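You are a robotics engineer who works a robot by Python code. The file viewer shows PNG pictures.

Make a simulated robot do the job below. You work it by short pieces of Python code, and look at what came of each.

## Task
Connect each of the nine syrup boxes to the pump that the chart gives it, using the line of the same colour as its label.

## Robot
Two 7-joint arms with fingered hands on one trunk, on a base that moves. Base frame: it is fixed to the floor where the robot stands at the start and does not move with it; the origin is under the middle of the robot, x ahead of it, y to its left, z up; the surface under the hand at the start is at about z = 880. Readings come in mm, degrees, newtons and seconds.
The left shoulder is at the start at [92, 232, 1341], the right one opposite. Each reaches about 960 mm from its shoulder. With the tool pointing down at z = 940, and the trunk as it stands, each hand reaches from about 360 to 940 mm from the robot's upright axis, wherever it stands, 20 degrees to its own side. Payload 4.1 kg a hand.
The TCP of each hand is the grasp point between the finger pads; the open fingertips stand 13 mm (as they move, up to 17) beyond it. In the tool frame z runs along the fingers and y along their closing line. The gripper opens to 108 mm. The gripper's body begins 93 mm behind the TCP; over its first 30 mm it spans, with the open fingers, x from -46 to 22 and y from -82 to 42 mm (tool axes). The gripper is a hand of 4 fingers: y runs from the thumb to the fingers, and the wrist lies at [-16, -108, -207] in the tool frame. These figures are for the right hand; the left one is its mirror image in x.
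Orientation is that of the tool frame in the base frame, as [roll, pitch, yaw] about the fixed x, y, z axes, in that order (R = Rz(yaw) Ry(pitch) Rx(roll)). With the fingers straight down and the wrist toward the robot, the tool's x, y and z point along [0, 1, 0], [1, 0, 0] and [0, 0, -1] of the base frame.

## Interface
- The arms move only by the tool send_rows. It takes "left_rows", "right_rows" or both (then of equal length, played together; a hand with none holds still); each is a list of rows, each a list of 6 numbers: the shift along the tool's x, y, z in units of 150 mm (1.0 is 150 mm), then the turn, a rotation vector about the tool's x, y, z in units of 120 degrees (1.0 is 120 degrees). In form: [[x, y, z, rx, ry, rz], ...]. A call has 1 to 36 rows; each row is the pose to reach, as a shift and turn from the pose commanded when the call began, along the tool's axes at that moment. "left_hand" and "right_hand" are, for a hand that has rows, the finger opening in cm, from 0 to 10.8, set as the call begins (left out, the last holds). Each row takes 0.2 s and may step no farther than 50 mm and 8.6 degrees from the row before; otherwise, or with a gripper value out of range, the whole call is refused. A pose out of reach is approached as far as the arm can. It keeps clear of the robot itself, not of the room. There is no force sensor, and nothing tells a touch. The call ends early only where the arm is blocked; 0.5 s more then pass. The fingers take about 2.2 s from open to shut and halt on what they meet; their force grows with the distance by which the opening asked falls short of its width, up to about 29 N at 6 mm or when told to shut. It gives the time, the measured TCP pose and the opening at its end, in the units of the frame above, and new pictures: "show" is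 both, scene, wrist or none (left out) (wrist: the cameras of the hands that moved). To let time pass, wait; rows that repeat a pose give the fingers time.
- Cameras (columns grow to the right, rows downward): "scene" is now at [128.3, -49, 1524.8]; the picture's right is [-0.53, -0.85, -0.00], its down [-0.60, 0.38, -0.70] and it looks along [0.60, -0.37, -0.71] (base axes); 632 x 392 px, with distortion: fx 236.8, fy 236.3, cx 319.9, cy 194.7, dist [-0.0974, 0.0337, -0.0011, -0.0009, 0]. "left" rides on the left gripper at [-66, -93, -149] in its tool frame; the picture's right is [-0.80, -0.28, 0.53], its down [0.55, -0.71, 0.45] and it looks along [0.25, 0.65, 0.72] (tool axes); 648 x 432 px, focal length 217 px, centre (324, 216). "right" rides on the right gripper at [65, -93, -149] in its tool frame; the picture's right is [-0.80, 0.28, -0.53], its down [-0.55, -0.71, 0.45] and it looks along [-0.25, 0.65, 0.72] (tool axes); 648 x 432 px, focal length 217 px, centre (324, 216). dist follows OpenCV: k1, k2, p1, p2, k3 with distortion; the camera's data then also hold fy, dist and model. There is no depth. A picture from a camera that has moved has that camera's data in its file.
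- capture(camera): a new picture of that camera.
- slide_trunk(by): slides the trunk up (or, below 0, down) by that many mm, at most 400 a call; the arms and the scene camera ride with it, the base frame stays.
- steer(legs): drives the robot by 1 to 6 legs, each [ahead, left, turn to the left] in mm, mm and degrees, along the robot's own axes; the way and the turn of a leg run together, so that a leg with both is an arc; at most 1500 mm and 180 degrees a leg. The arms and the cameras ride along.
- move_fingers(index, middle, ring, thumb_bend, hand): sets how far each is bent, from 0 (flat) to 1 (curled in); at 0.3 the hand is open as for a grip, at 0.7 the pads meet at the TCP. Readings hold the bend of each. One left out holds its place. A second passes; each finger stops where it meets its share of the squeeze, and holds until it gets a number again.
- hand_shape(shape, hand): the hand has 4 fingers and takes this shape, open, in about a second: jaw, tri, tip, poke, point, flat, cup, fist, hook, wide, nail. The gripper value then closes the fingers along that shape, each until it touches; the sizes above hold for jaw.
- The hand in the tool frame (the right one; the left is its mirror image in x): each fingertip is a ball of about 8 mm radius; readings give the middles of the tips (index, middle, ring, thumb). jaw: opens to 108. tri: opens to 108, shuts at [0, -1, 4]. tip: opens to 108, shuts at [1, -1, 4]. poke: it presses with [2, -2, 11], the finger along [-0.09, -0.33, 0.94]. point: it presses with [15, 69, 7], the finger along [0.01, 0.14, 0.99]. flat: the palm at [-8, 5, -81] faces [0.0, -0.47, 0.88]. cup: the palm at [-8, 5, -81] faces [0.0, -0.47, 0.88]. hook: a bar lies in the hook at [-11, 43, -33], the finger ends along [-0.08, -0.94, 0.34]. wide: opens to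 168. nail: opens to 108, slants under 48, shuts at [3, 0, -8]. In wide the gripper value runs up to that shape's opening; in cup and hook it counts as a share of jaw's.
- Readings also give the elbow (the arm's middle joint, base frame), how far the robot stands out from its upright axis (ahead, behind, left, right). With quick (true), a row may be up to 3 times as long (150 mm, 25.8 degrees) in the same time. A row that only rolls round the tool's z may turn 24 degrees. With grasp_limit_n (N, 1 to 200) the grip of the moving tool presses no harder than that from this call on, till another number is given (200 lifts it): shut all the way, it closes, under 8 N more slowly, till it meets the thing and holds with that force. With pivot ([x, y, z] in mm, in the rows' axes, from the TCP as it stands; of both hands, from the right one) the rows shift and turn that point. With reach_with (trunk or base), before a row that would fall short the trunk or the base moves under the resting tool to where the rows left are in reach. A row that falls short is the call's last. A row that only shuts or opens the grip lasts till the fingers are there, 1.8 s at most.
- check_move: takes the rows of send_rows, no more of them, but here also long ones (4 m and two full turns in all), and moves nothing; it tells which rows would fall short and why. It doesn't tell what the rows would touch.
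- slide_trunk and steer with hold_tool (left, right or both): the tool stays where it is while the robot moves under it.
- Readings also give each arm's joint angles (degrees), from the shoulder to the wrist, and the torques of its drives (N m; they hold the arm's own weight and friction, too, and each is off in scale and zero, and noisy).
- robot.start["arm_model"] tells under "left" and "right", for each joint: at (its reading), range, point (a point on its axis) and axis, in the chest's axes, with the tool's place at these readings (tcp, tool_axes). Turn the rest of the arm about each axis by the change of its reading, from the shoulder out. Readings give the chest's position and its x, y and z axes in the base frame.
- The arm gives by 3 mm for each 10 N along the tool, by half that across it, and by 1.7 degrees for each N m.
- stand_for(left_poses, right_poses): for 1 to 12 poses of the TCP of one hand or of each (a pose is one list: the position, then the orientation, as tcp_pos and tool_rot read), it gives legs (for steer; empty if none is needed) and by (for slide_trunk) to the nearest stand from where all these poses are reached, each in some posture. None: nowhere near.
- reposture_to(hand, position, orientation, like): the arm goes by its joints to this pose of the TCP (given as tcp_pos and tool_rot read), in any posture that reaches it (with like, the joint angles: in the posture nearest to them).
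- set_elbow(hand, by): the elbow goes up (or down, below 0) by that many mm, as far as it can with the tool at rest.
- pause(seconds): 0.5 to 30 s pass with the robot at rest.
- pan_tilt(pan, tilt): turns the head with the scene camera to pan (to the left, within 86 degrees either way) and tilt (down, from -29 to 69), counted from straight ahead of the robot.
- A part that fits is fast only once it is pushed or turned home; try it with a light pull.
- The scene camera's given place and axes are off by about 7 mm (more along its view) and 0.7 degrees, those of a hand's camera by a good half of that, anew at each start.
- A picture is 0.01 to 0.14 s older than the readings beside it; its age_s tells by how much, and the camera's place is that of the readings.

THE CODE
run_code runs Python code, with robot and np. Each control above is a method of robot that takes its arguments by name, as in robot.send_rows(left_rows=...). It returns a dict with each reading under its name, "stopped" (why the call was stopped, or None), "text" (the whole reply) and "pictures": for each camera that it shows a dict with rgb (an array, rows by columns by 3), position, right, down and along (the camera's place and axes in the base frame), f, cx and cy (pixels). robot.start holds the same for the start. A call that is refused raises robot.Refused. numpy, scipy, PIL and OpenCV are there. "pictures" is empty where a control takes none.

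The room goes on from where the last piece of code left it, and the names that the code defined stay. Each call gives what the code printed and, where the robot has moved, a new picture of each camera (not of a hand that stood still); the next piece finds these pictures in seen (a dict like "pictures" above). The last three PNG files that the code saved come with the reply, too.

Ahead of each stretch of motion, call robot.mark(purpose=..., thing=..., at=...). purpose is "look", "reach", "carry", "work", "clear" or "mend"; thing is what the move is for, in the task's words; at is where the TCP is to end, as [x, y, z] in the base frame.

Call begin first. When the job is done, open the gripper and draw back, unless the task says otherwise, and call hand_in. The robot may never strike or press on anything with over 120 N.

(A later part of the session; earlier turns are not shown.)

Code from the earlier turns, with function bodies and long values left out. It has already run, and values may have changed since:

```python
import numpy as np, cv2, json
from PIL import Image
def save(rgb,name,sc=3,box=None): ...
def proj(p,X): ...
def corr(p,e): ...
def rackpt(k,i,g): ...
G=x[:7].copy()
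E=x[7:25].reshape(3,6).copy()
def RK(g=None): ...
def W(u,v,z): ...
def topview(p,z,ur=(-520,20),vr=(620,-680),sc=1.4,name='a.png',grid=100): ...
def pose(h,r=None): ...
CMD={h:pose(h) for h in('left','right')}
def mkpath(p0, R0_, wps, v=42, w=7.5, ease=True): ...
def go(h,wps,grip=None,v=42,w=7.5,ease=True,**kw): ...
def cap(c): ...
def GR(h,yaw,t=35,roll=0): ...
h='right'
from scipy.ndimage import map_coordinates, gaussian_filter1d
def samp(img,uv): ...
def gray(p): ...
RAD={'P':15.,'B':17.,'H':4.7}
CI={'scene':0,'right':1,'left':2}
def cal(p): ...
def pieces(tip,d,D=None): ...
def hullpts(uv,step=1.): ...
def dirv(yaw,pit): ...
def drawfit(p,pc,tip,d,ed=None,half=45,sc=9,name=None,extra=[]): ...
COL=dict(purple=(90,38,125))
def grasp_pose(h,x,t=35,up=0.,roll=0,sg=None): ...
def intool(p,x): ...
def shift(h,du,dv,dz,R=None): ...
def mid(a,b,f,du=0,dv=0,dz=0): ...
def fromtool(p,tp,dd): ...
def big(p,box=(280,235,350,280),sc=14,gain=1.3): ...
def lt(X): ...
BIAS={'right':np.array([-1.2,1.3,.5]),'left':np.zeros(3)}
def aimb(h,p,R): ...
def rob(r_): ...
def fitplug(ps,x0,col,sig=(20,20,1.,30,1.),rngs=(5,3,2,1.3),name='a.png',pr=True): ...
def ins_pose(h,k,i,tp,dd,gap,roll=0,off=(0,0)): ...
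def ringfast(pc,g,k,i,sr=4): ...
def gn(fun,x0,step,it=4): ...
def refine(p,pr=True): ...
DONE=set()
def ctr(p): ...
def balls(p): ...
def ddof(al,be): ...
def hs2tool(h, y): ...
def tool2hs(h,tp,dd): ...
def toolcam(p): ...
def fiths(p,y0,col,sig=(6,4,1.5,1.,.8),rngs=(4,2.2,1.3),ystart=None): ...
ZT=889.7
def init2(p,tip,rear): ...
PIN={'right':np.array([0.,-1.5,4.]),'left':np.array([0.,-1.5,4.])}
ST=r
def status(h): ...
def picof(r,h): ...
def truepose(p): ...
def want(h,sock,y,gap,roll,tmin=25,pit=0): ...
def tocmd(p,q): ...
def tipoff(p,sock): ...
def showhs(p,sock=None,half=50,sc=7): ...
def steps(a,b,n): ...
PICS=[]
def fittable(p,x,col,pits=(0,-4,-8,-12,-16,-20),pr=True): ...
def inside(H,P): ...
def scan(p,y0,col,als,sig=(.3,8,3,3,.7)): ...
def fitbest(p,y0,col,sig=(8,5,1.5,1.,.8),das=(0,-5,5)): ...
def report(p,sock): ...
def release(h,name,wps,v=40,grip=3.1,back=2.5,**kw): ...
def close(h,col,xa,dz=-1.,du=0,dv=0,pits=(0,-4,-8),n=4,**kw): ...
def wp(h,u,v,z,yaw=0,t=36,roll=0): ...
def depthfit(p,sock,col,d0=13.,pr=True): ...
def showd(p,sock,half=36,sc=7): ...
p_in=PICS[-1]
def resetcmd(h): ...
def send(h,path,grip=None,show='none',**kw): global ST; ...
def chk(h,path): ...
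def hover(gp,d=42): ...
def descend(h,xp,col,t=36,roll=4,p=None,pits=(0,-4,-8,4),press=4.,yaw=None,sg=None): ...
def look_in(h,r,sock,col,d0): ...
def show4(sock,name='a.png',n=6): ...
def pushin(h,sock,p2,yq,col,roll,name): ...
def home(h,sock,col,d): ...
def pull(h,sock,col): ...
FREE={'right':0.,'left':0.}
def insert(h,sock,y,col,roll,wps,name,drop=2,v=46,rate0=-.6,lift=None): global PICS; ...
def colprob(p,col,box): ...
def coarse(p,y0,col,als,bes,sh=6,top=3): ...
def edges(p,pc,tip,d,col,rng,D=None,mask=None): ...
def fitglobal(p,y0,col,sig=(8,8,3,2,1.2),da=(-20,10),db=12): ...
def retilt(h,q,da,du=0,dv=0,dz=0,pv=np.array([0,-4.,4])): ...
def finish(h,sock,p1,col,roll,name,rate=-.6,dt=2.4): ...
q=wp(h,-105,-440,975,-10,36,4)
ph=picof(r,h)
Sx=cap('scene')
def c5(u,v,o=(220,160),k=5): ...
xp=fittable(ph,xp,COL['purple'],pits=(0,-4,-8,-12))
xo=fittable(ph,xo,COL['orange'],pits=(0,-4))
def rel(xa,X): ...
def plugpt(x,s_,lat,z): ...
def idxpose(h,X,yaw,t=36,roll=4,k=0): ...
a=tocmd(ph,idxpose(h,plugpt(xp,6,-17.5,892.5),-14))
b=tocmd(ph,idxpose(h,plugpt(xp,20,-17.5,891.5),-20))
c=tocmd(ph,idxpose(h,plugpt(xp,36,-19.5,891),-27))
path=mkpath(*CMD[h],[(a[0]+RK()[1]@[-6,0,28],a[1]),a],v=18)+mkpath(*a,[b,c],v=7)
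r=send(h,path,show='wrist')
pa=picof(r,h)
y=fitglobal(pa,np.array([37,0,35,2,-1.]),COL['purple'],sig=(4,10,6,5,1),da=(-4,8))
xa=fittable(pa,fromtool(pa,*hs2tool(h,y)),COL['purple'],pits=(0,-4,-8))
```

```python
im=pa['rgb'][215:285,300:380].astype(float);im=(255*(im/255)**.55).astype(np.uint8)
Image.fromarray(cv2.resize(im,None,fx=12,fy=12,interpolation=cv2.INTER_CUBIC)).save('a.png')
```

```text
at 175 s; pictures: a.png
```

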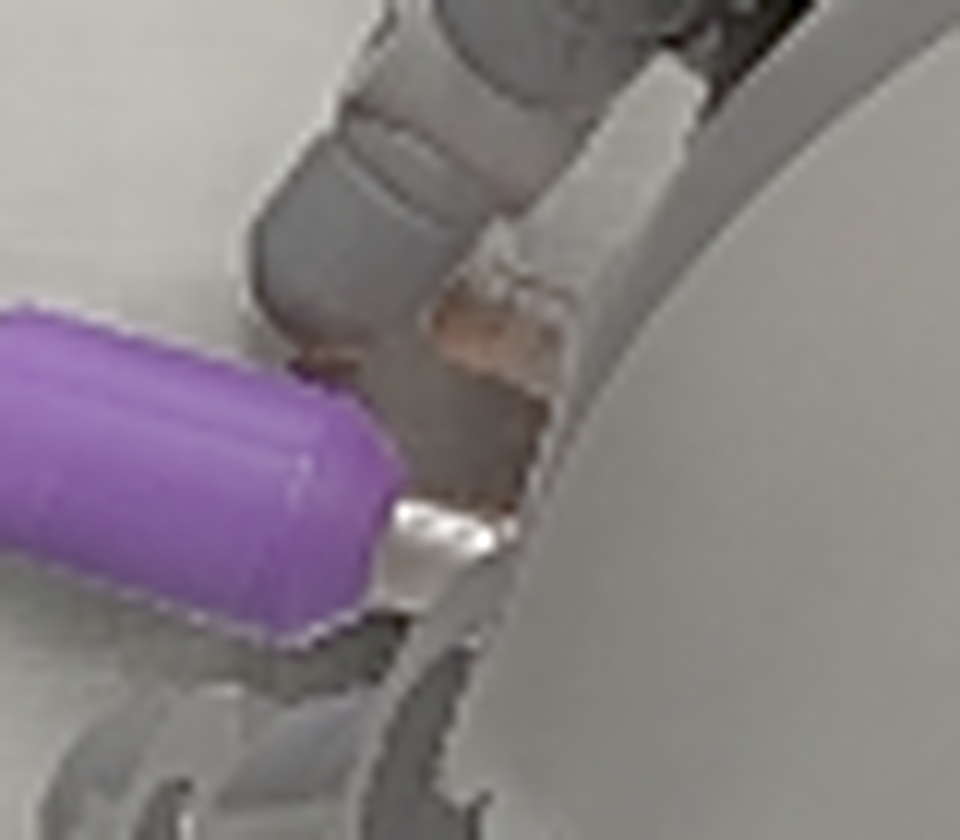

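```python
def close(h,col,xa,dz=0.,du=0,dv=0,n=4,**kw):
    q=shift(h,du,dv,dz);r=send(h,[q]*n,grip=0,show='wrist',**kw);status(h)
    p=picof(r,h);refine(p,False);y0=tool2hs(h,*intool(p,xa));y0[3]=p['tips'][[0,3]].mean(0)[1];y0[1]=-2
    y=fitglobal(p,y0,col,sig=(2,8,3,2,.6),da=(0,0));print('in hand',y,p['alts'])
    Image.fromarray(showhs(p,half=40,sc=7)).save('a.png');return p,y
def insert(h,sock,y,col,roll,wps,name,drop=2,v=46,rate0=-.6,lift=None):
    global PICS
    PICS=[];yq=y-[drop,0,0,0,0];pre=aimb(h,*want(h,sock,yq,16,roll))
    robot.mark(purpose='carry',thing=name,at=list(map(float,pre[0])))
    r=go(h,([lift] if lift is not None else [])+wps+[pre],v=v,show='wrist');p1=picof(r,h);refine(p1);FREE[h]=((pose(h)[0]-CMD[h][0])@RK()[1])[0]*.5+BIAS[h][0]*.5
    y2=fitglobal(p1,yq,col,sig=(8,8,3,2,1.2),da=(-20,8));PICS.append(p1);report(p1,sock)
    if r['stopped'] or p1['score']<50 or y2[0]<26: return False
    return finish(h,sock,p1,col,roll,name,rate0)
d=RK()[1].T@dirv(xa[3],0)
r=send(h,[shift(h,4*d[0],4*d[1],-2),shift(h,4*d[0],4*d[1],-7.5)])
Rb,y=close(h,COL['purple'],xa)
if y[4]>-2.4 and ST['right_opening']>7 and Rb['score']>50:
    ok=insert(h,('P',9),y,COL['purple'],0,[],'purple line to PUMP 9',lift=shift(h,-4,3,32),v=20);print(ok);show4(('P',9))
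```

```text
r 2 rows err [-1.1 -0.9  7.9] open 28.9 q [ 15  30  24  70 -23 -77 123]
r 4 rows err [-0.4 -0.5  7.3] open 10.9 q [ 15  30  24  69 -23 -76 123]
pinch [ -50.8 -463.4  890.5] [[0.5, 13.2, 4.0], [-9.1, -4.5, -61.1], [-27.1, -6.2, -70.5], [-0.4, -13.4, 1.8]] [8.29, 9.85, 0.79, 5.7, -0.08, -0.14, -0.06] t 180.4
in hand [38.  -0.4 38.3 -0.7 -1. ] [(84, 38.0)]
r 7 rows err [-2.6 -0.5  3.3] open 12.9 q [  5  33  24  88  -7 -71  99]
sockets P8 P9 B9 v [0.06, -0.2, 0.19, 0.02, -0.0, 0.01]
t 182.5 y [38.1  1.1 38.6 -2.3 -0.2] score [(92, 38.5), (91, 38.6), (93, 38.1)] tip off [-19.1   0.9   0.4] [-1.6 -2.2]
r 3 rows err [-0.1 -0.   1.7] open 12.9 q [  6  34  24  85  -7 -68  99]
sockets P9 B9 v [-0.24, -1.32, 0.04, 0.09, -0.03, 0.03]
t 184.6 y [32.9 -1.7 37.4 -2.  -0.7] score [(80, 39.9), (81, 40.6), (85, 32.9)] tip off [-4.1  1.   1.5] [2.6 3.9]
r 5 rows err [ 0.7 -1.6  1.8] open 11.5 q [ 11  37  21  80  -7 -74  98]
   depth ('P', 9) [ 7.8 -0.1  0.  -0.6 -1.1] sd 0.27 score 61
   torq [9.43, 13.61, 2.03, 8.78, -0.86, 1.22, 0.17]
r 3 rows err [-5.4 -2.1  1.4] open 10.2 q [ 12  37  20  78  -7 -74  98]
   depth ('P', 9) [14.2  0.1  0.1 -0.4 -2.8] sd 0.26 score 46
   torq [15.46, 14.34, 1.05, 11.9, -0.46, 4.33, 0.57]
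r 2 rows err [ 1.6 -0.3  1.3] open 9.6 q [ 12  37  20  79  -7 -74  98]
   depth ('P', 9) [14.6  0.7 -0.2 -1.6 -3.6] sd 0.29 score 44
   torq [10.06, 13.07, 1.67, 9.18, -0.77, 0.98, 0.1]
True
at 190 s; pictures: scene, right, a.png
```

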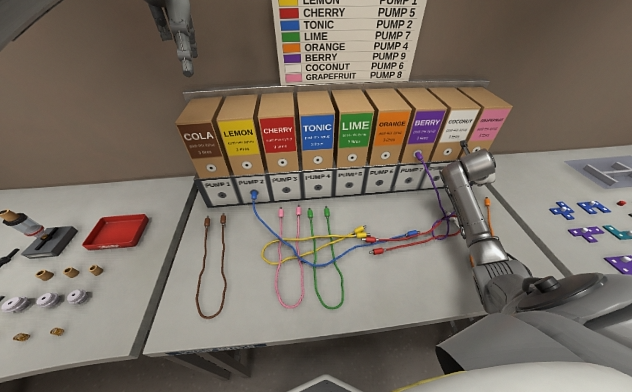

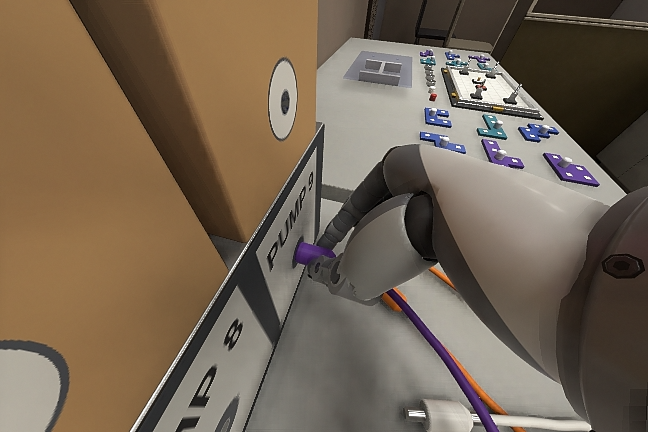

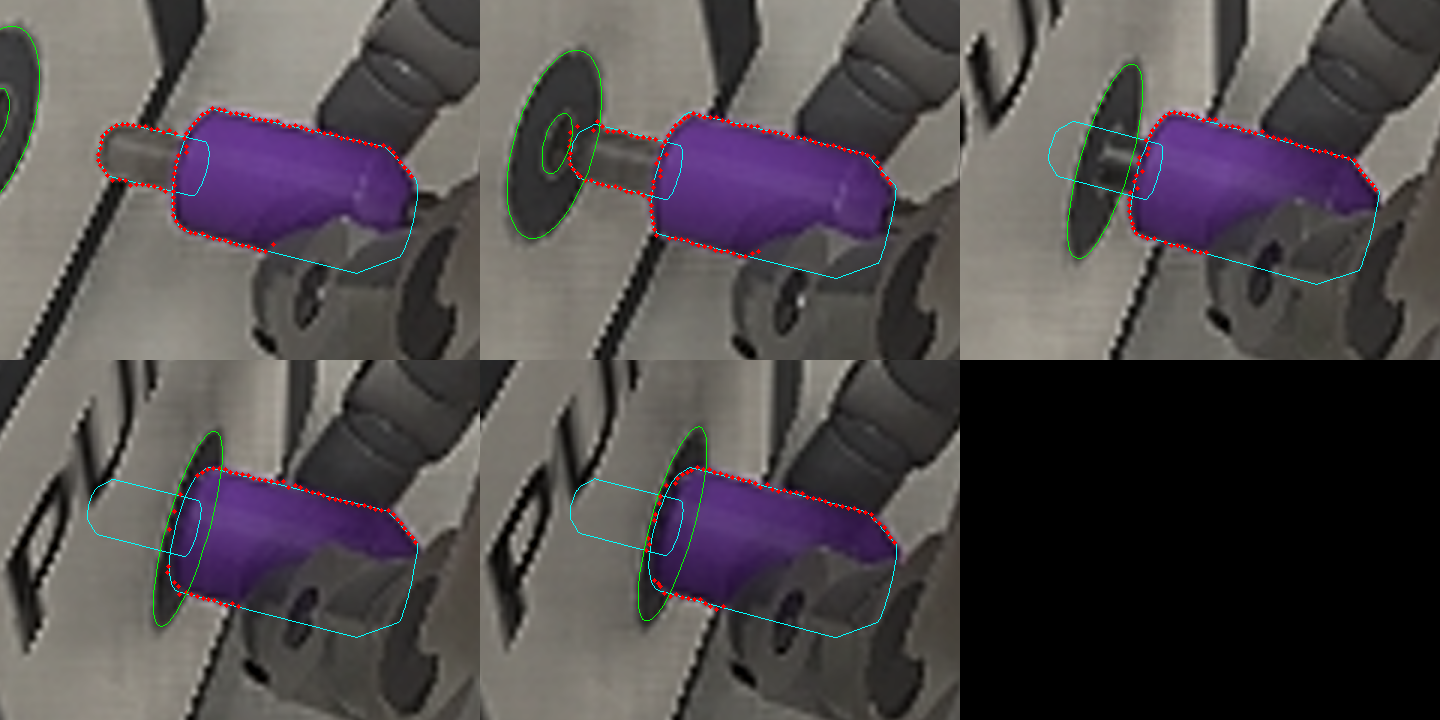

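```python
def finish(h,sock,p1,col,roll,name,rate=-.5,dt=2.2):
    y2=p1['y'];yq=y2+[rate*dt,0,0,0,0];q=tocmd(p1,want(h,sock,yq,9,roll))
    r=send(h,mkpath(*CMD[h],[q],v=6,w=4,ease=False),show='wrist');p2=picof(r,h);refine(p2)
    y3=fitglobal(p2,yq,col,sig=(1.6,2.5,1.5,1.2,.7),da=(0,0),db=6);PICS.append(p2);report(p2,sock)
    rate=np.clip(.6*rate+.4*(y3[0]-y2[0])/(p2['t']-p1['t']),-2.5,0.3)
    if r['stopped'] or p2['score']<45 or np.abs(tipoff(p2,sock)[0][1:]).max()>4.5 or y3[0]<25: return False
    return pushin(h,sock,p2,y3+[rate*1.6,0,0,0,0],col,roll,name)
def pushin(h,sock,p2,yq,col,roll,name):
    f=lambda g:tocmd(p2,want(h,sock,yq,g,roll))
    robot.mark(purpose='work',thing=name,at=list(map(float,f(-14.5)[0])))
    r=send(h,[f(5),f(2),f(-1),f(-4.5),f(-8.5)],show='wrist');DONE.add(sock);p3,d=look_in(h,r,sock,col,(1,7))
    if d<3.5 or p3['dscore']<22:
        DONE.discard(sock);robot.mark(purpose='mend',thing=name,at=list(map(float,f(8)[0])))
        r=send(h,[f(0),f(8)],show='wrist');p=picof(r,h);refine(p);fitglobal(p,yq,col);PICS.append(p);report(p,sock);return False
    return home(h,sock,col,d)
SG=35.5;BIAS['right']=np.array([-.3,-.5,2.2])
r=release(h,'purple line',None,show='wrist');pr_=picof(r,h);refine(pr_);depthfit(pr_,('P',9),COL['purple'])
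xp=np.array([-201,-5,ZT,80,0.])
gp=aimb(h,*grasp_pose(h,xp,t=36,up=-4.,roll=4));hv=hover(gp,60)
path=mkpath(*CMD[h],[wp(h,-150,-450,1030,10,38),wp(h,-300,-360,1050,40,38),wp(h,-280,-150,1010,70,36),hv],v=44)
if chk(h,path):
    robot.mark(purpose='reach',thing='red line',at=list(map(float,gp[0])))
    r=send(h,path,show='wrist');ph=picof(r,h);refine(ph)
    topview(cal(ph),ZT,ur=(-300,-100),vr=(120,-200),sc=3.5,name='b.png',grid=50)
```

```text
r 5 rows err [-1.9  0.8  3.3] open 30.3 q [ 11  37  22  83  -6 -78  96]
sockets P8 B9 v [-0.21, -0.35, 0.21, 0.01, -0.02, 0.09]
   depth ('P', 9) [14.2  0.4 -0.3 -0.7 -0.7] sd 0.25 score 50
18 every row is in reach
r 18 rows err [-2.9 -3.1  3. ] open 31.0 q [-22  64 -13 130  25 -38  86]
sockets P1 P3 P4 P5 P6 P7 P8 B3 B4 B5 v [-0.09, 1.22, -0.39, -0.08, -0.03, -0.13]
at 198 s; pictures: scene, right, b.png
```

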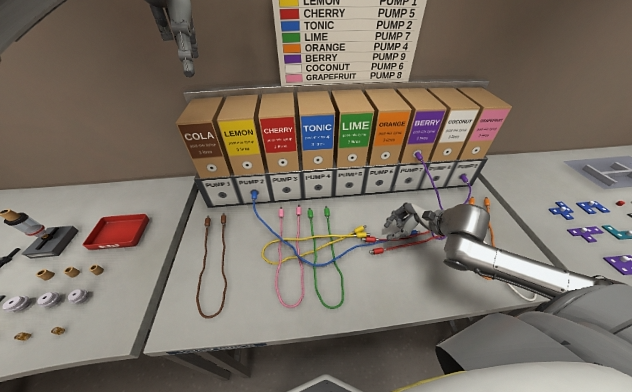

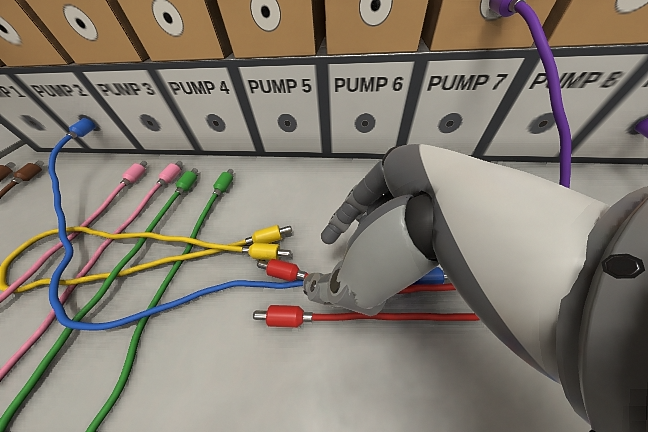

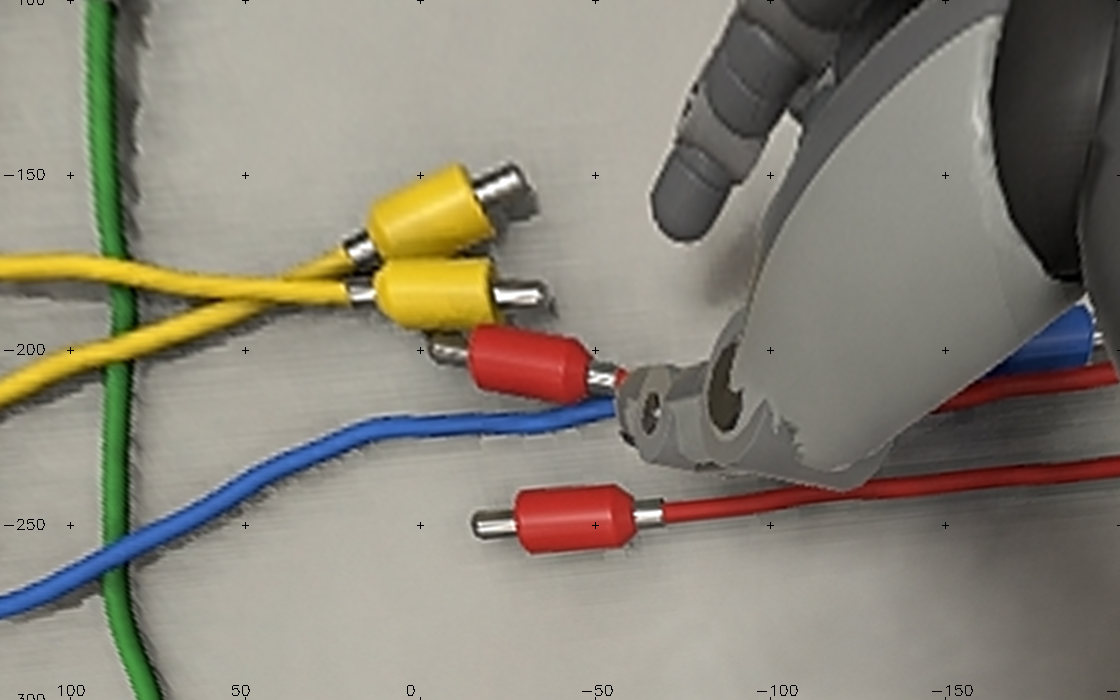

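```python
def xinit(u,v,yaw): return np.array([u,v,ZT,yaw,0.])
xp=fitplug([ph],xinit(-199,-2,80),COL['red'],sig=(20,20,.5,30,1),name=None);xp=fittable(ph,xp,COL['red'],pits=(0,-4,-8));print(xp)
def pinchpose(h,X,yaw,t=36,roll=4): R=GR(h,yaw,t,roll);return (X-R@PIN[h],R)
a=tocmd(ph,pinchpose(h,plugpt(xp,39,-3,898),xp[3]));b=tocmd(ph,pinchpose(h,plugpt(xp,37.5,-18,897),xp[3]+12));c=tocmd(ph,pinchpose(h,plugpt(xp,36.5,-20,886),xp[3]+14))
path=mkpath(*CMD[h],[(a[0]+[0,0,20],a[1]),a],v=16)[:-1]+mkpath(*a,[b,c],v=7)
r=send(h,path,show='wrist');status(h)
def lookat(h,r,col,y0=(37,0,35,0,-1.),db=24,pits=(0,-4,-8)):
    pa=picof(r,h);refine(pa,False)
    y=fitglobal(pa,np.array(y0,float),col,sig=(4,15,8,6,1),da=(0,8),db=db);xa=fittable(pa,fromtool(pa,*hs2tool(h,y)),col,pits=pits);print('plug',xa,'in hand',tool2hs(h,*intool(pa,xa)))
    Image.fromarray(drawfit(pa,cal(pa),W(*xa[:3]),dirv(*xa[3:]),half=60,sc=6,extra=balls(pa))).save('a.png');return pa,xa
pa,xa=lookat(h,r,COL['red'])
```

```text
plug [-199.2   -3.4  889.9   79.5   -0.5] med 0.1 n 102
[(0, 87), (-4, 88), (-8, 80)]
[-199.1   -3.7  888.7   78.8   -4. ]
r 11 rows err [-0.3 -0.7  8.4] open 30.9 q [ -7  67 -28 120  36 -29  74]
pinch [-182.5  -41.   892.1] [[-0.1, 23.2, 4.1], [-9.6, -4.0, -52.7], [-25.5, -7.8, -60.0], [-2.2, -24.6, 3.4]] [1.24, 10.78, 2.45, 1.54, -0.54, -1.35, -0.54] t 202.3
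[(0, 89), (-4, 86), (-8, 73)]
plug [-178.3   -8.8  889.7   74.7   -0. ] in hand [34.8 18.  33.3 -5.3 -2.6]
at 203 s; pictures: scene, right, a.png
```

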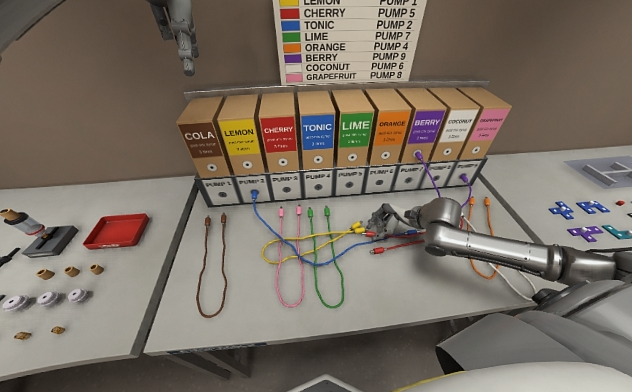

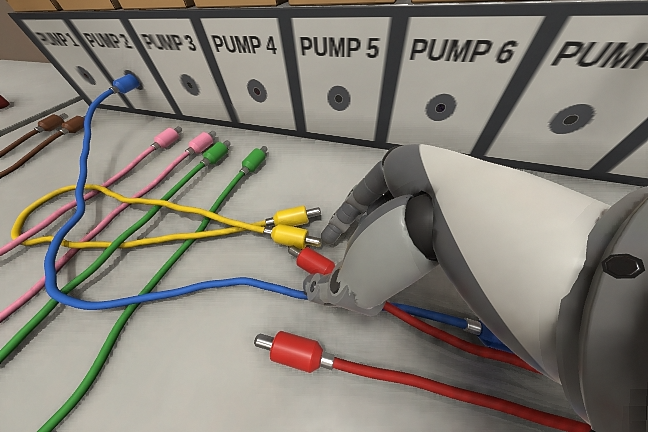

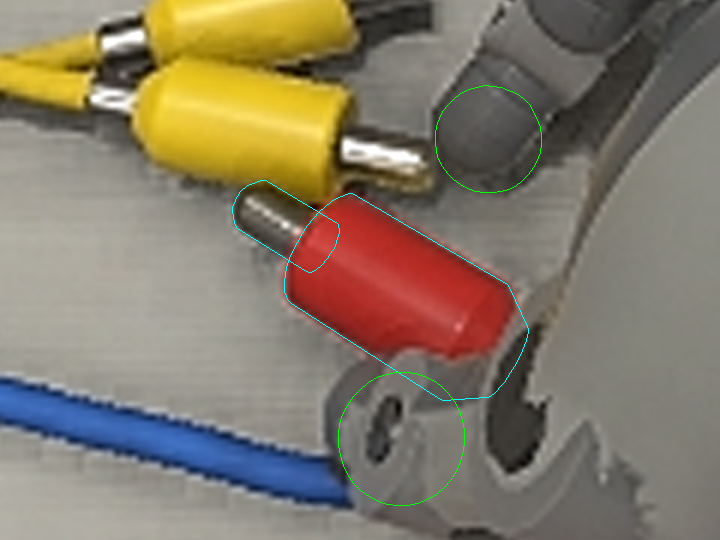

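```python
q=tocmd(pa,pinchpose(h,plugpt(xa,34.5,-2,892),xa[3]+1));q=(q[0]+[0,0,6.2],q[1]);q2=(q[0]-[0,0,6.5],q[1])
print((q2[0]-CMD[h][0])@RK()[1])
r=send(h,[mid(CMD[h],q,.35,dz=2),mid(CMD[h],q,.7,dz=1),q,q2],show='wrist');status(h)
pa,xa=lookat(h,r,COL['red'])
```

```text
[-3.1 -2.2 -0.3]
r 4 rows err [-1.4 -0.3  8.2] open 30.3 q [-14  54 -20 123  18 -43  88]
pinch [-186.1  -42.4  891.5] [[-0.1, 23.2, 4.1], [-9.6, -4.0, -52.7], [-25.5, -7.8, -60.0], [-1.3, -19.6, 1.5]] [-0.16, 9.26, 1.14, 2.63, -0.01, -1.29, -0.41] t 205.9
[(0, 83), (-4, 78), (-8, 63)]
plug [-177.    -7.3  889.7   74.1   -0.1] in hand [36.1  2.  35.2 -3.  -2.6]
at 206 s; pictures: scene, right, a.png
```

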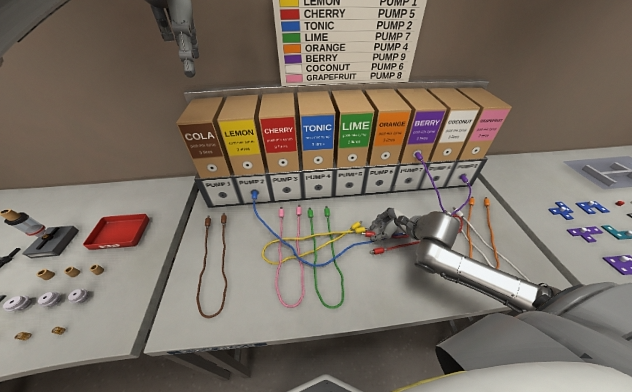

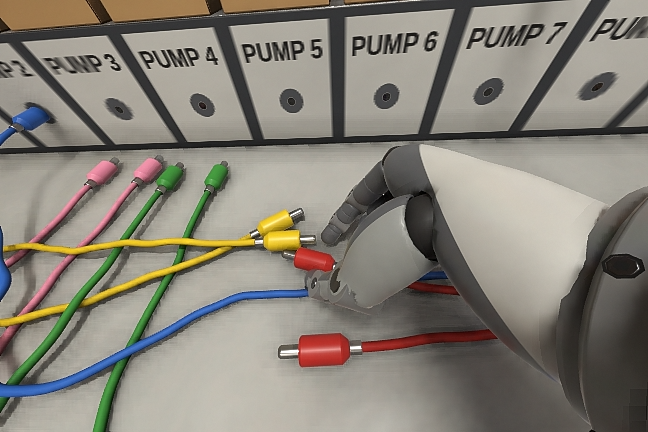

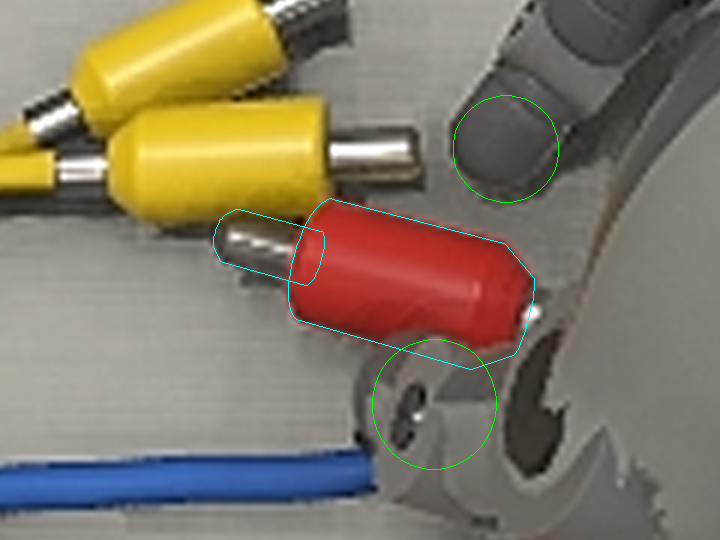

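```python
Rb,y=close(h,COL['red'],xa,dz=-.5)
wps=[wp(h,-165,-15,965,45,38,3),wp(h,-105,2,955,10,36,0)]
if y[4]>-2.3 and ST['right_opening']>7 and Rb['score']>50:
    ok=insert(h,('P',5),y,COL['red'],0,wps,'red line to PUMP 5',lift=shift(h,0,0,38),v=35);print(ok);show4(('P',5))
```

```text
r 4 rows err [-1.2 -0.3  8.8] open 4.6 q [-14  54 -20 123  17 -44  88]
pinch [-185.9  -42.4  891.6] [[2.0, 7.0, 4.2], [-8.7, -3.6, -62.9], [-26.9, -6.3, -71.9], [-1.4, -19.4, 3.1]] [-0.54, 8.29, 1.4, 1.88, -0.09, -1.26, -0.44] t 210.7
in hand [36.2 -1.8 36.9 -5.5 -2.6] [(85, 36.2)]
at 211 s; pictures: scene, right, a.png
```

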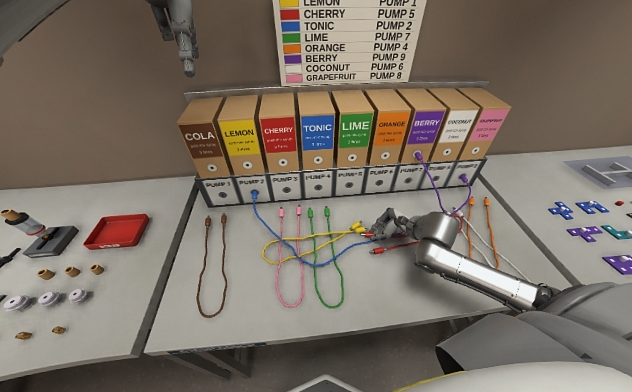

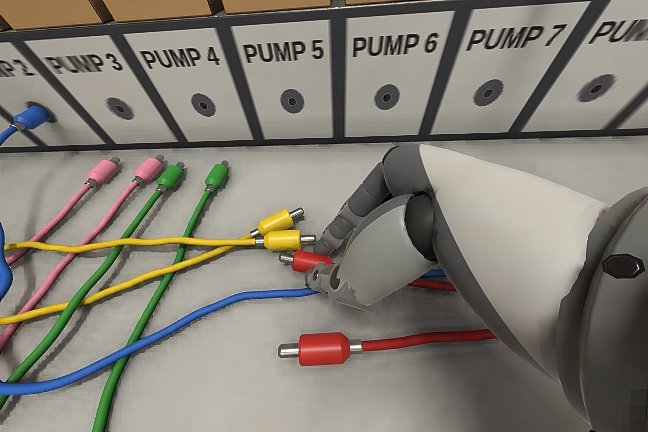

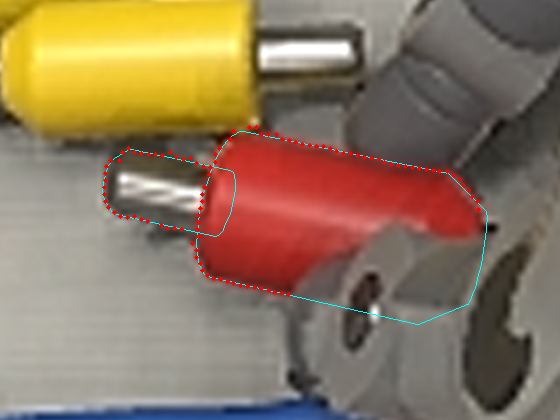

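```python
ok=insert(h,('P',5),y+[0,0,0,1.5,.5],COL['red'],0,wps,'red line to PUMP 5',lift=shift(h,0,0,40),v=38);print(ok);status(h);show4(('P',5))
```

```text
r 14 rows err [-1.   1.6  4.8] open 0.5 q [  20   12  -19   97  -32 -109  127]
sockets P5 P6 B5 B6 v [0.34, 0.6, -0.76, 0.0, 0.02, -0.04]
t 215.6 y [39.1 -4.4 37.3 -3.5 -3.1] score [(80, 39.1), (76, 38.7), (78, 38.7)] tip off [-17.3   4.4  -1.3] [ 3.  -4.7]
r 2 rows err [-0.2  0.6  3.8] open 0.1 q [  21   12  -19   94  -35 -107  132]
sockets P5 P6 B5 B6 v [-0.18, -0.64, -0.28, 0.0, -0.1, 0.01]
t 217.6 y [39.1 -4.6 35.2 -5.5 -4.3] score [(73, 39.1)] tip off [-9.1 -0.  -2.4] [-0.  -1.2]
r 5 rows err [-0.4 -1.8  2.4] open 0.0 q [  22   12  -18   91  -34 -106  132]
   depth ('P', 5) [1. 0. 0. 0. 0.] sd 20.0 score 0
   torq [11.74, 2.9, 1.32, 7.84, -0.91, 0.07, 0.12]
r 2 rows err [-2.2 -2.7  4.6] open 0.0 q [  20   12  -18   94  -36 -107  132]
sockets P5 P6 B5 B6 v [0.05, -1.84, 0.56, 0.05, -0.06, 0.03]
t 221.4 y [ 44.9 -14.8  35.1  -8.1  -4.8] score [(2, 52.6), (4, 47.3), (4, 44.9)] tip off [-11.2   3.8  -3.4] [10.1 -6.4]
False
pinch [-46.   -7.1 945.8] [[1.4, 0.1, 2.9], [-9.5, -3.3, -62.2], [-27.3, -4.5, -70.7], [1.3, -9.3, 2.1]] [11.66, 2.37, 0.99, 8.11, -0.86, 0.17, 0.13] t 221.5
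at 222 s; pictures: scene, right, a.png
```

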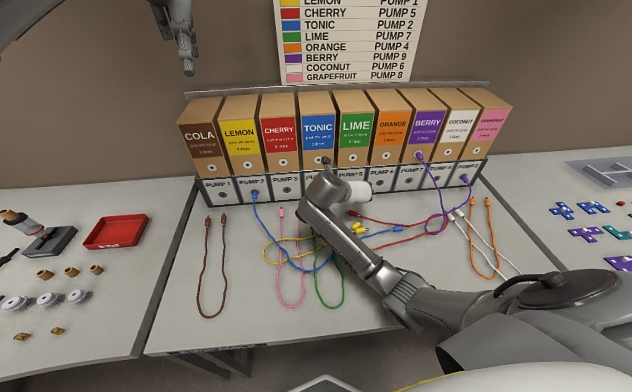

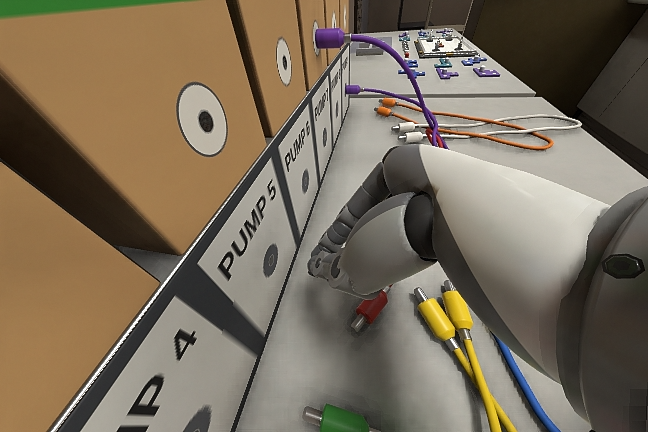

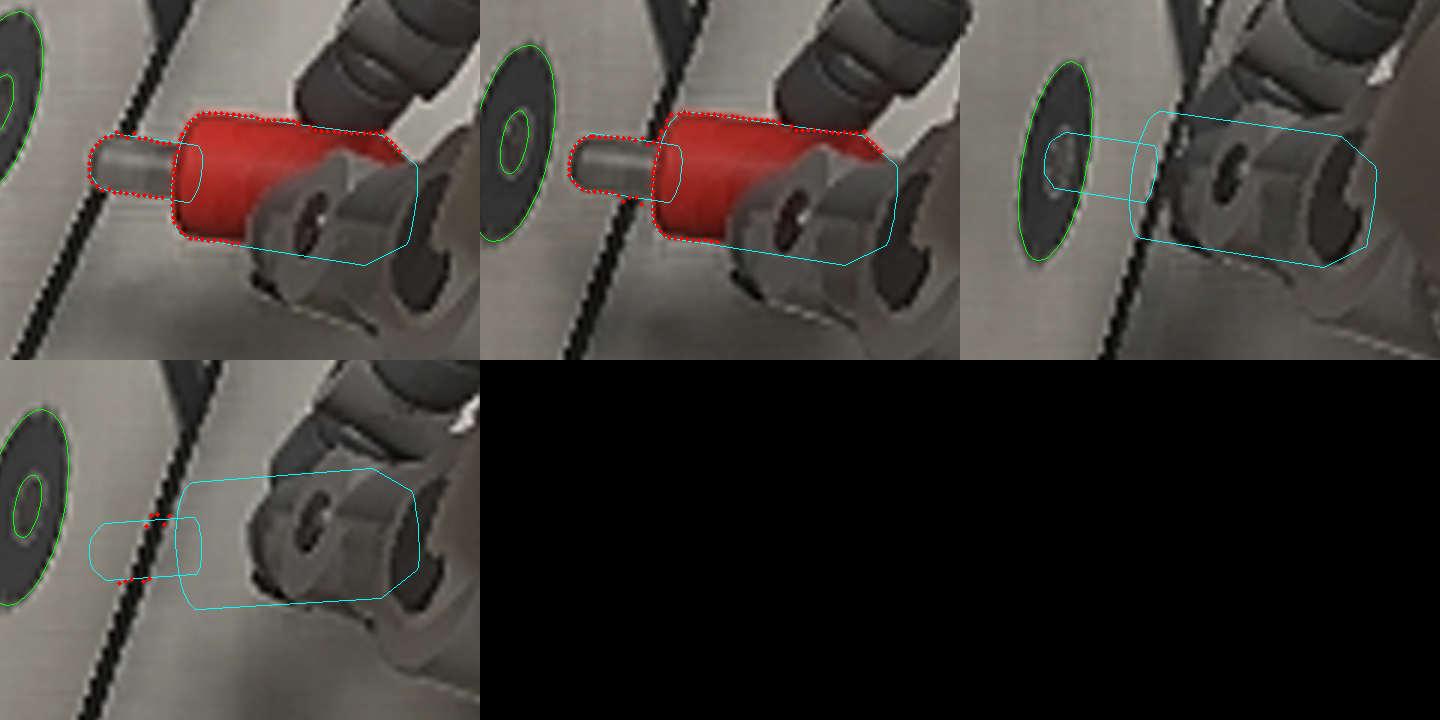

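```python
pl=PICS[-1]
xp=fitplug([pl],init2(pl,(354,328),(385,291)),COL['red'],sig=(20,20,.5,30,1),rngs=(6,4,2.5,1.3),name='b.png')
gp=aimb(h,*grasp_pose(h,xp,t=36,up=-4.,roll=8));hv=hover(gp,44)
path=mkpath(*CMD[h],[mid(CMD[h],hv,.5,dz=10),hv],v=25)
if chk(h,path):
    robot.mark(purpose='mend',thing='red line',at=list(map(float,gp[0])))
    r=send(h,path,grip=3.0,show='wrist');ph=picof(r,h)
    Ra,xa=descend(h,xp,COL['red'],p=ph,roll=8,pits=(0,-4,-8))
```

```text
plug [-75.6  25.6 889.3  56.9   0.7] med 0.35 n 83
11 every row is in reach
r 11 rows err [-1.1 -1.6  3.4] open 29.3 q [ -1  38 -13 120  14 -68  93]
sockets P3 P4 P5 P6 P7 P8 B5 v [-0.6, 0.29, -0.21, 0.06, 0.1, -0.12]
plug [-74.6  27.9 889.6  58.2   1.1] med 0.11 n 111
[(0, 97), (-4, 89), (-8, 87)]
plug [-74.7  27.7 889.7  57.8   0.1] score 97
r 6 rows err [ 0.3 -4.5  9.2] open 29.9 q [  1  34 -16 114   9 -64  92]
pinch [-92.   -5.5 891.3] [[0.8, 20.2, 4.1], [-9.1, -4.2, -50.8], [-27.2, -7.0, -59.5], [-1.5, -23.0, 3.7]] [3.45, 4.6, -0.28, 3.87, 0.88, -0.65, -0.17] t 229.8
[(0, 101), (-4, 87), (-8, 68)]
plug [-74.4  27.8 889.7  58.1   0.1] in hand [36.1 -0.8 37.4 -4.4 -1.7]
at 230 s; pictures: scene, right, b.png, a.png
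```

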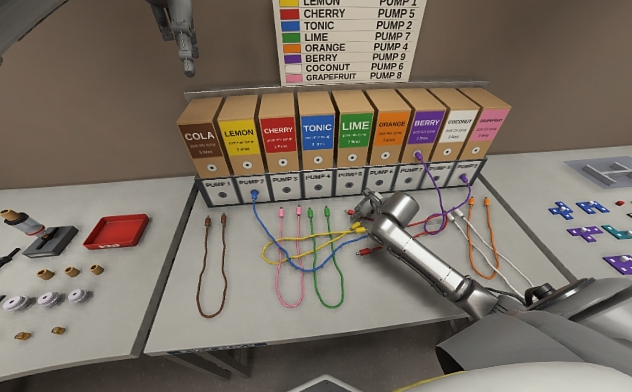

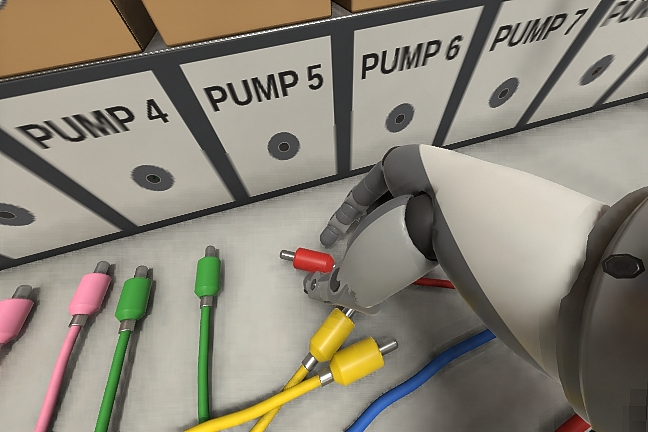

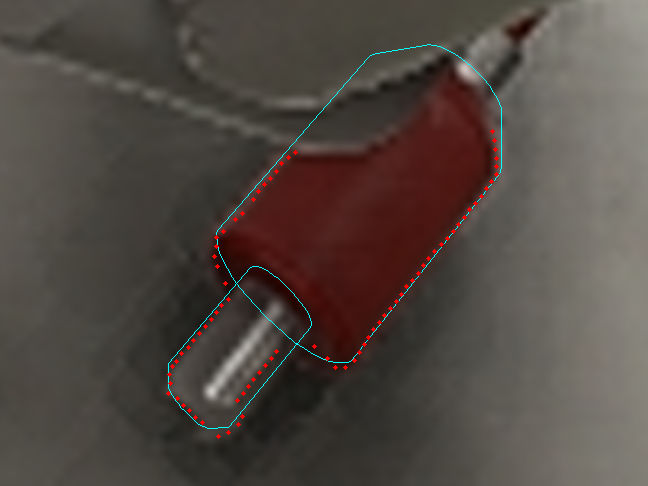

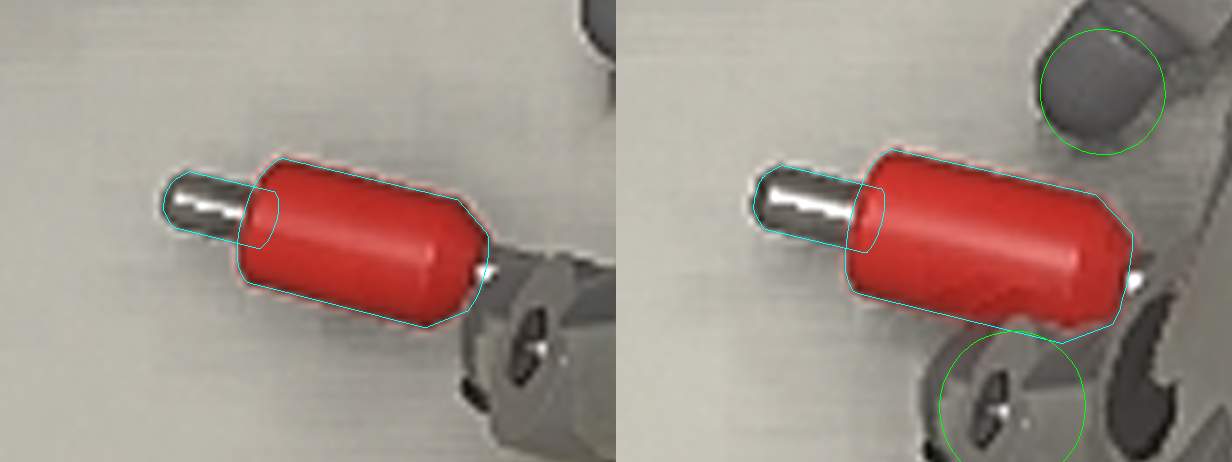

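```python
RP=4.5
def settle(h,pa,xa,t=36,sg=None,lat=0.,yaw=None,press=7.):
    # lift off a little, set the pinch right, stand down again
    q=tocmd(pa,pinchpose(h,plugpt(xa,SG if sg is None else sg,lat,0)*[1,1,0]+[0,0,truepose(pa)[0][2]+(truepose(pa)[1]@PIN[h])[2]],xa[3] if yaw is None else yaw,t,RP))
    return [(q[0]+[0,0,5.],q[1]),(q[0]+[0,0,2.],q[1]),(q[0]-[0,0,.8],q[1])]
path=settle(h,Ra,xa,sg=34.5)
r=send(h,path)
Rb,y=close(h,COL['red'],xa,dz=-.5)
wps=[wp(h,-80,0,950,15,36,0)]
if y[4]>-1.7 and ST['right_opening']>7 and Rb['score']>50:
    ok=insert(h,('P',5),y,COL['red'],0,wps,'red line to PUMP 5',lift=shift(h,0,0,35),v=38);print(ok);show4(('P',5))
```

```text
r 3 rows err [ 0.7 -3.1 10.7] open 32.2 q [  0  33 -17 114   5 -63  92]
r 4 rows err [ 0.5 -0.8  9.1] open 15.4 q [  1  33 -17 114   6 -63  92]
pinch [-93.    2.3 889.9] [[1.7, 17.1, 3.8], [-9.5, -3.8, -62.0], [-26.3, -5.4, -70.9], [1.4, -9.8, 2.4]] [1.11, 5.8, 0.72, 3.05, 0.55, -1.79, -0.29] t 235.9
in hand [36.5  1.3 33.1  5.  -0.9] [(84, 36.5)]
r 11 rows err [-1.2 -1.7  3.9] open 14.8 q [  20   11  -18   97  -33 -106  125]
sockets P4 P5 P6 B5 B6 v [0.43, -1.46, -0.2, 0.07, 0.07, 0.02]
t 238.9 y [34.1 -7.2 33.3  1.8 -1.8] score [(88, 34.1), (88, 34.5), (87, 33.9)] tip off [-17.4   5.8   2.3] [8.6 0.4]
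r 3 rows err [-1.2  0.7  2.4] open 13.7 q [  24    8  -16   90  -35 -110  130]
sockets P5 P6 B5 B6 v [0.41, -0.81, 0.19, -0.05, -0.04, -0.01]
t 241.0 y [34.3 -2.6 32.1  3.5 -2. ] score [(82, 34.3)] tip off [-10.5  -1.3  -3.4] [-4.6 -1.4]
r 5 rows err [-1.5 -2.9  2.5] open 15.1 q [  25   11  -16   90  -32 -107  128]
   depth ('P', 5) [ 6.7 -0.7  0.3  2.3 -1.5] sd 0.25 score 47
   torq [14.43, 2.25, 0.47, 8.77, -0.8, 1.55, 0.18]
r 3 rows err [-8.2  1.1  6.5] open 12.2 q [  26   11  -16   87  -32 -106  128]
   depth ('P', 5) [15.6 -0.1 -0.  -0.4 -0.5] sd 0.27 score 28
   torq [15.92, 4.53, 1.22, 7.21, -0.42, 3.45, 0.47]
r 2 rows err [ 1.3 -1.   4.9] open 11.9 q [  26   11  -16   88  -32 -106  128]
   depth ('P', 5) [13.5  0.2 -0.2 -0.7  0.3] sd 0.29 score 31
   torq [10.97, 1.74, 0.04, 7.37, -0.42, -0.33, -0.01]
True
at 247 s; pictures: scene, right, a.png
```

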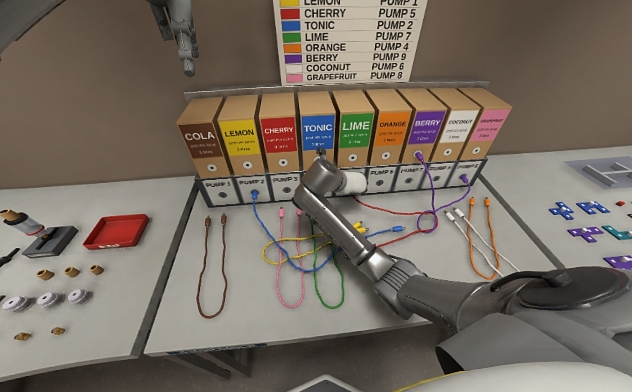

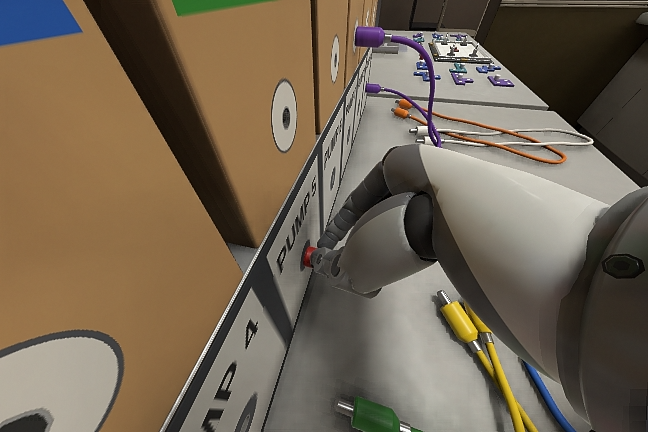

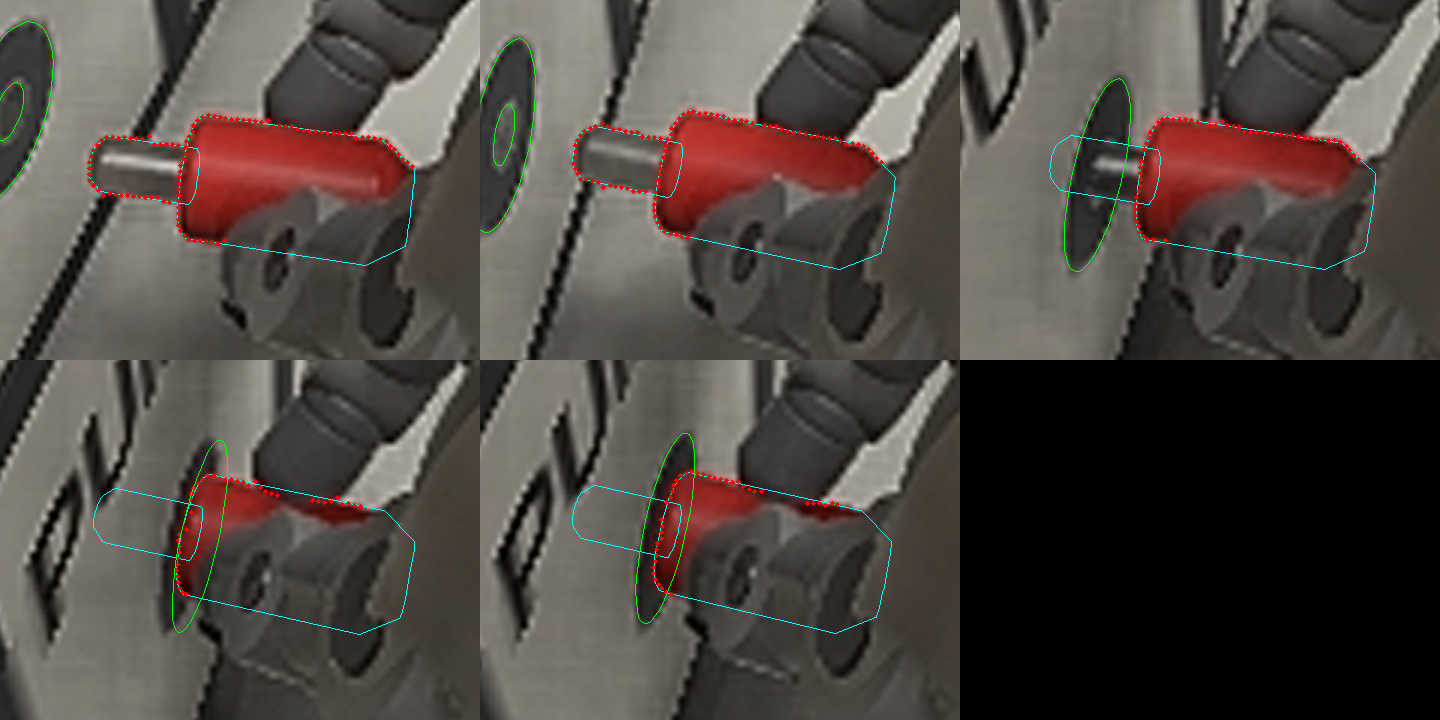

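```python
def ringpart(p,sock):
    pc=cal(p);g=gray(p);k,i=sock;c=rackpt(k,i,G);Rr=RK()[1]
    th=np.linspace(0,2*np.pi,64,endpoint=False);D=np.outer(np.cos(th),Rr[:,1])+np.outer(np.sin(th),Rr[:,2]);pol=1 if k=='P' else -1
    uv0=proj(pc,c);a=proj(pc,c+D*RAD[k]);T=np.roll(a,-1,0)-np.roll(a,1,0);N=np.stack([T[:,1],-T[:,0]],1);N/=np.linalg.norm(N,axis=1)[:,None];N*=np.sign(((a-uv0)*N).sum(1))[:,None]
    H=hullpts(proj(pc,np.vstack([pieces(c+Rr[:,0]*d_,Rr[:,0])[0] for d_ in(14.5,0)])))[2];vis=inside(H,a)<-1.8
    x=np.zeros(2);ss=np.arange(-2.5,2.51,.1)
    for it in range(3):
        pr=samp(g,(a+x)[:,None]+N[:,None]*ss[None,:,None]);d=gaussian_filter1d(pr,4,axis=1,order=1)*pol*10;j=d.argmax(1);st=d.max(1)
        if vis.sum()<14: return None
        ok=vis&(st>.45*np.percentile(st[vis],70))&(j>1)&(j<len(ss)-2)
        if ok.sum()<14: return None
        A=N[ok];y=ss[j][ok];w=np.ones(len(y))
        for _ in range(6): z=np.linalg.solve(A.T@(A*w[:,None])+np.eye(2)*.1,A.T@(y*w));w=1/(1+((A@z-y)/.3)**2)
        x+=z
    return dict(k=k,i=i,uv=uv0+x,n=int(ok.sum()))
def refine_in(p,sock):
    refine(p,False);d=ringpart(p,sock)
    if d is None: print('   no ring');return
    det=p['det']+[d];X=np.array([rackpt(q['k'],q['i'],G) for q in det]);uv=np.array([q['uv'] for q in det]);m=np.r_[np.ones(2*len(det)-2),np.zeros(8)]>0
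    sg=np.array([.8,.8,.8,.12,.12,.12]);w=np.r_[np.full(2*len(det)-2,.35),.1,.1]
    p['v'],C,rr=gn(lambda v:(np.r_[(proj(corr(p,E[CI[p['cam']]]+v),X).reshape(-1,2)-uv).ravel()/w,v/sg],m),p.get('v',np.zeros(6)),.01,2)
def look_in(h,r,sock,col,d0):
    p=picof(r,h);refine_in(p,sock);d=depthfit(p,sock,col,d0);p['insock']=True;PICS.append(p);print('   torq6',r[h+'_joint torques'][5]);return p,d
for p in PICS[-2:]: refine_in(p,('P',5));depthfit(p,('P',5),COL['red'])
refine_in(pr_,('P',9));depthfit(pr_,('P',9),COL['purple']);refine_in(p_in,('P',2));depthfit(p_in,('P',2),COL['blue'])
def letgo(h,sock,col,name):
    r=release(h,name,None,show='wrist');p=picof(r,h);refine_in(p,sock);d=depthfit(p,sock,col)
    Image.fromarray(np.hstack([showd(p,sock,sc=7),big(p,(262,232,334,286),7,1.4)])).save('c.png');return p,d
pr_,d=letgo(h,('P',5),COL['red'],'red line')
```

```text
depth ('P', 5) [14.  -0.2  0.  -1.1 -0.2] sd 0.28 score 31
   depth ('P', 5) [13.6  0.  -0.1 -0.5  0.4] sd 0.29 score 31
   depth ('P', 9) [14.4  0.3 -0.3 -0.8 -1.1] sd 0.24 score 49
   depth ('P', 2) [14.  -0.1 -0.   0.1  0.3] sd 0.27 score 56
r 5 rows err [ 1.5 -1.4  3.6] open 31.0 q [  26   11  -15   92  -33 -109  125]
   depth ('P', 5) [13.  -0.8  0.3  0.7  3.2] sd 0.22 score 47
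at 249 s; pictures: scene, right, c.png
```

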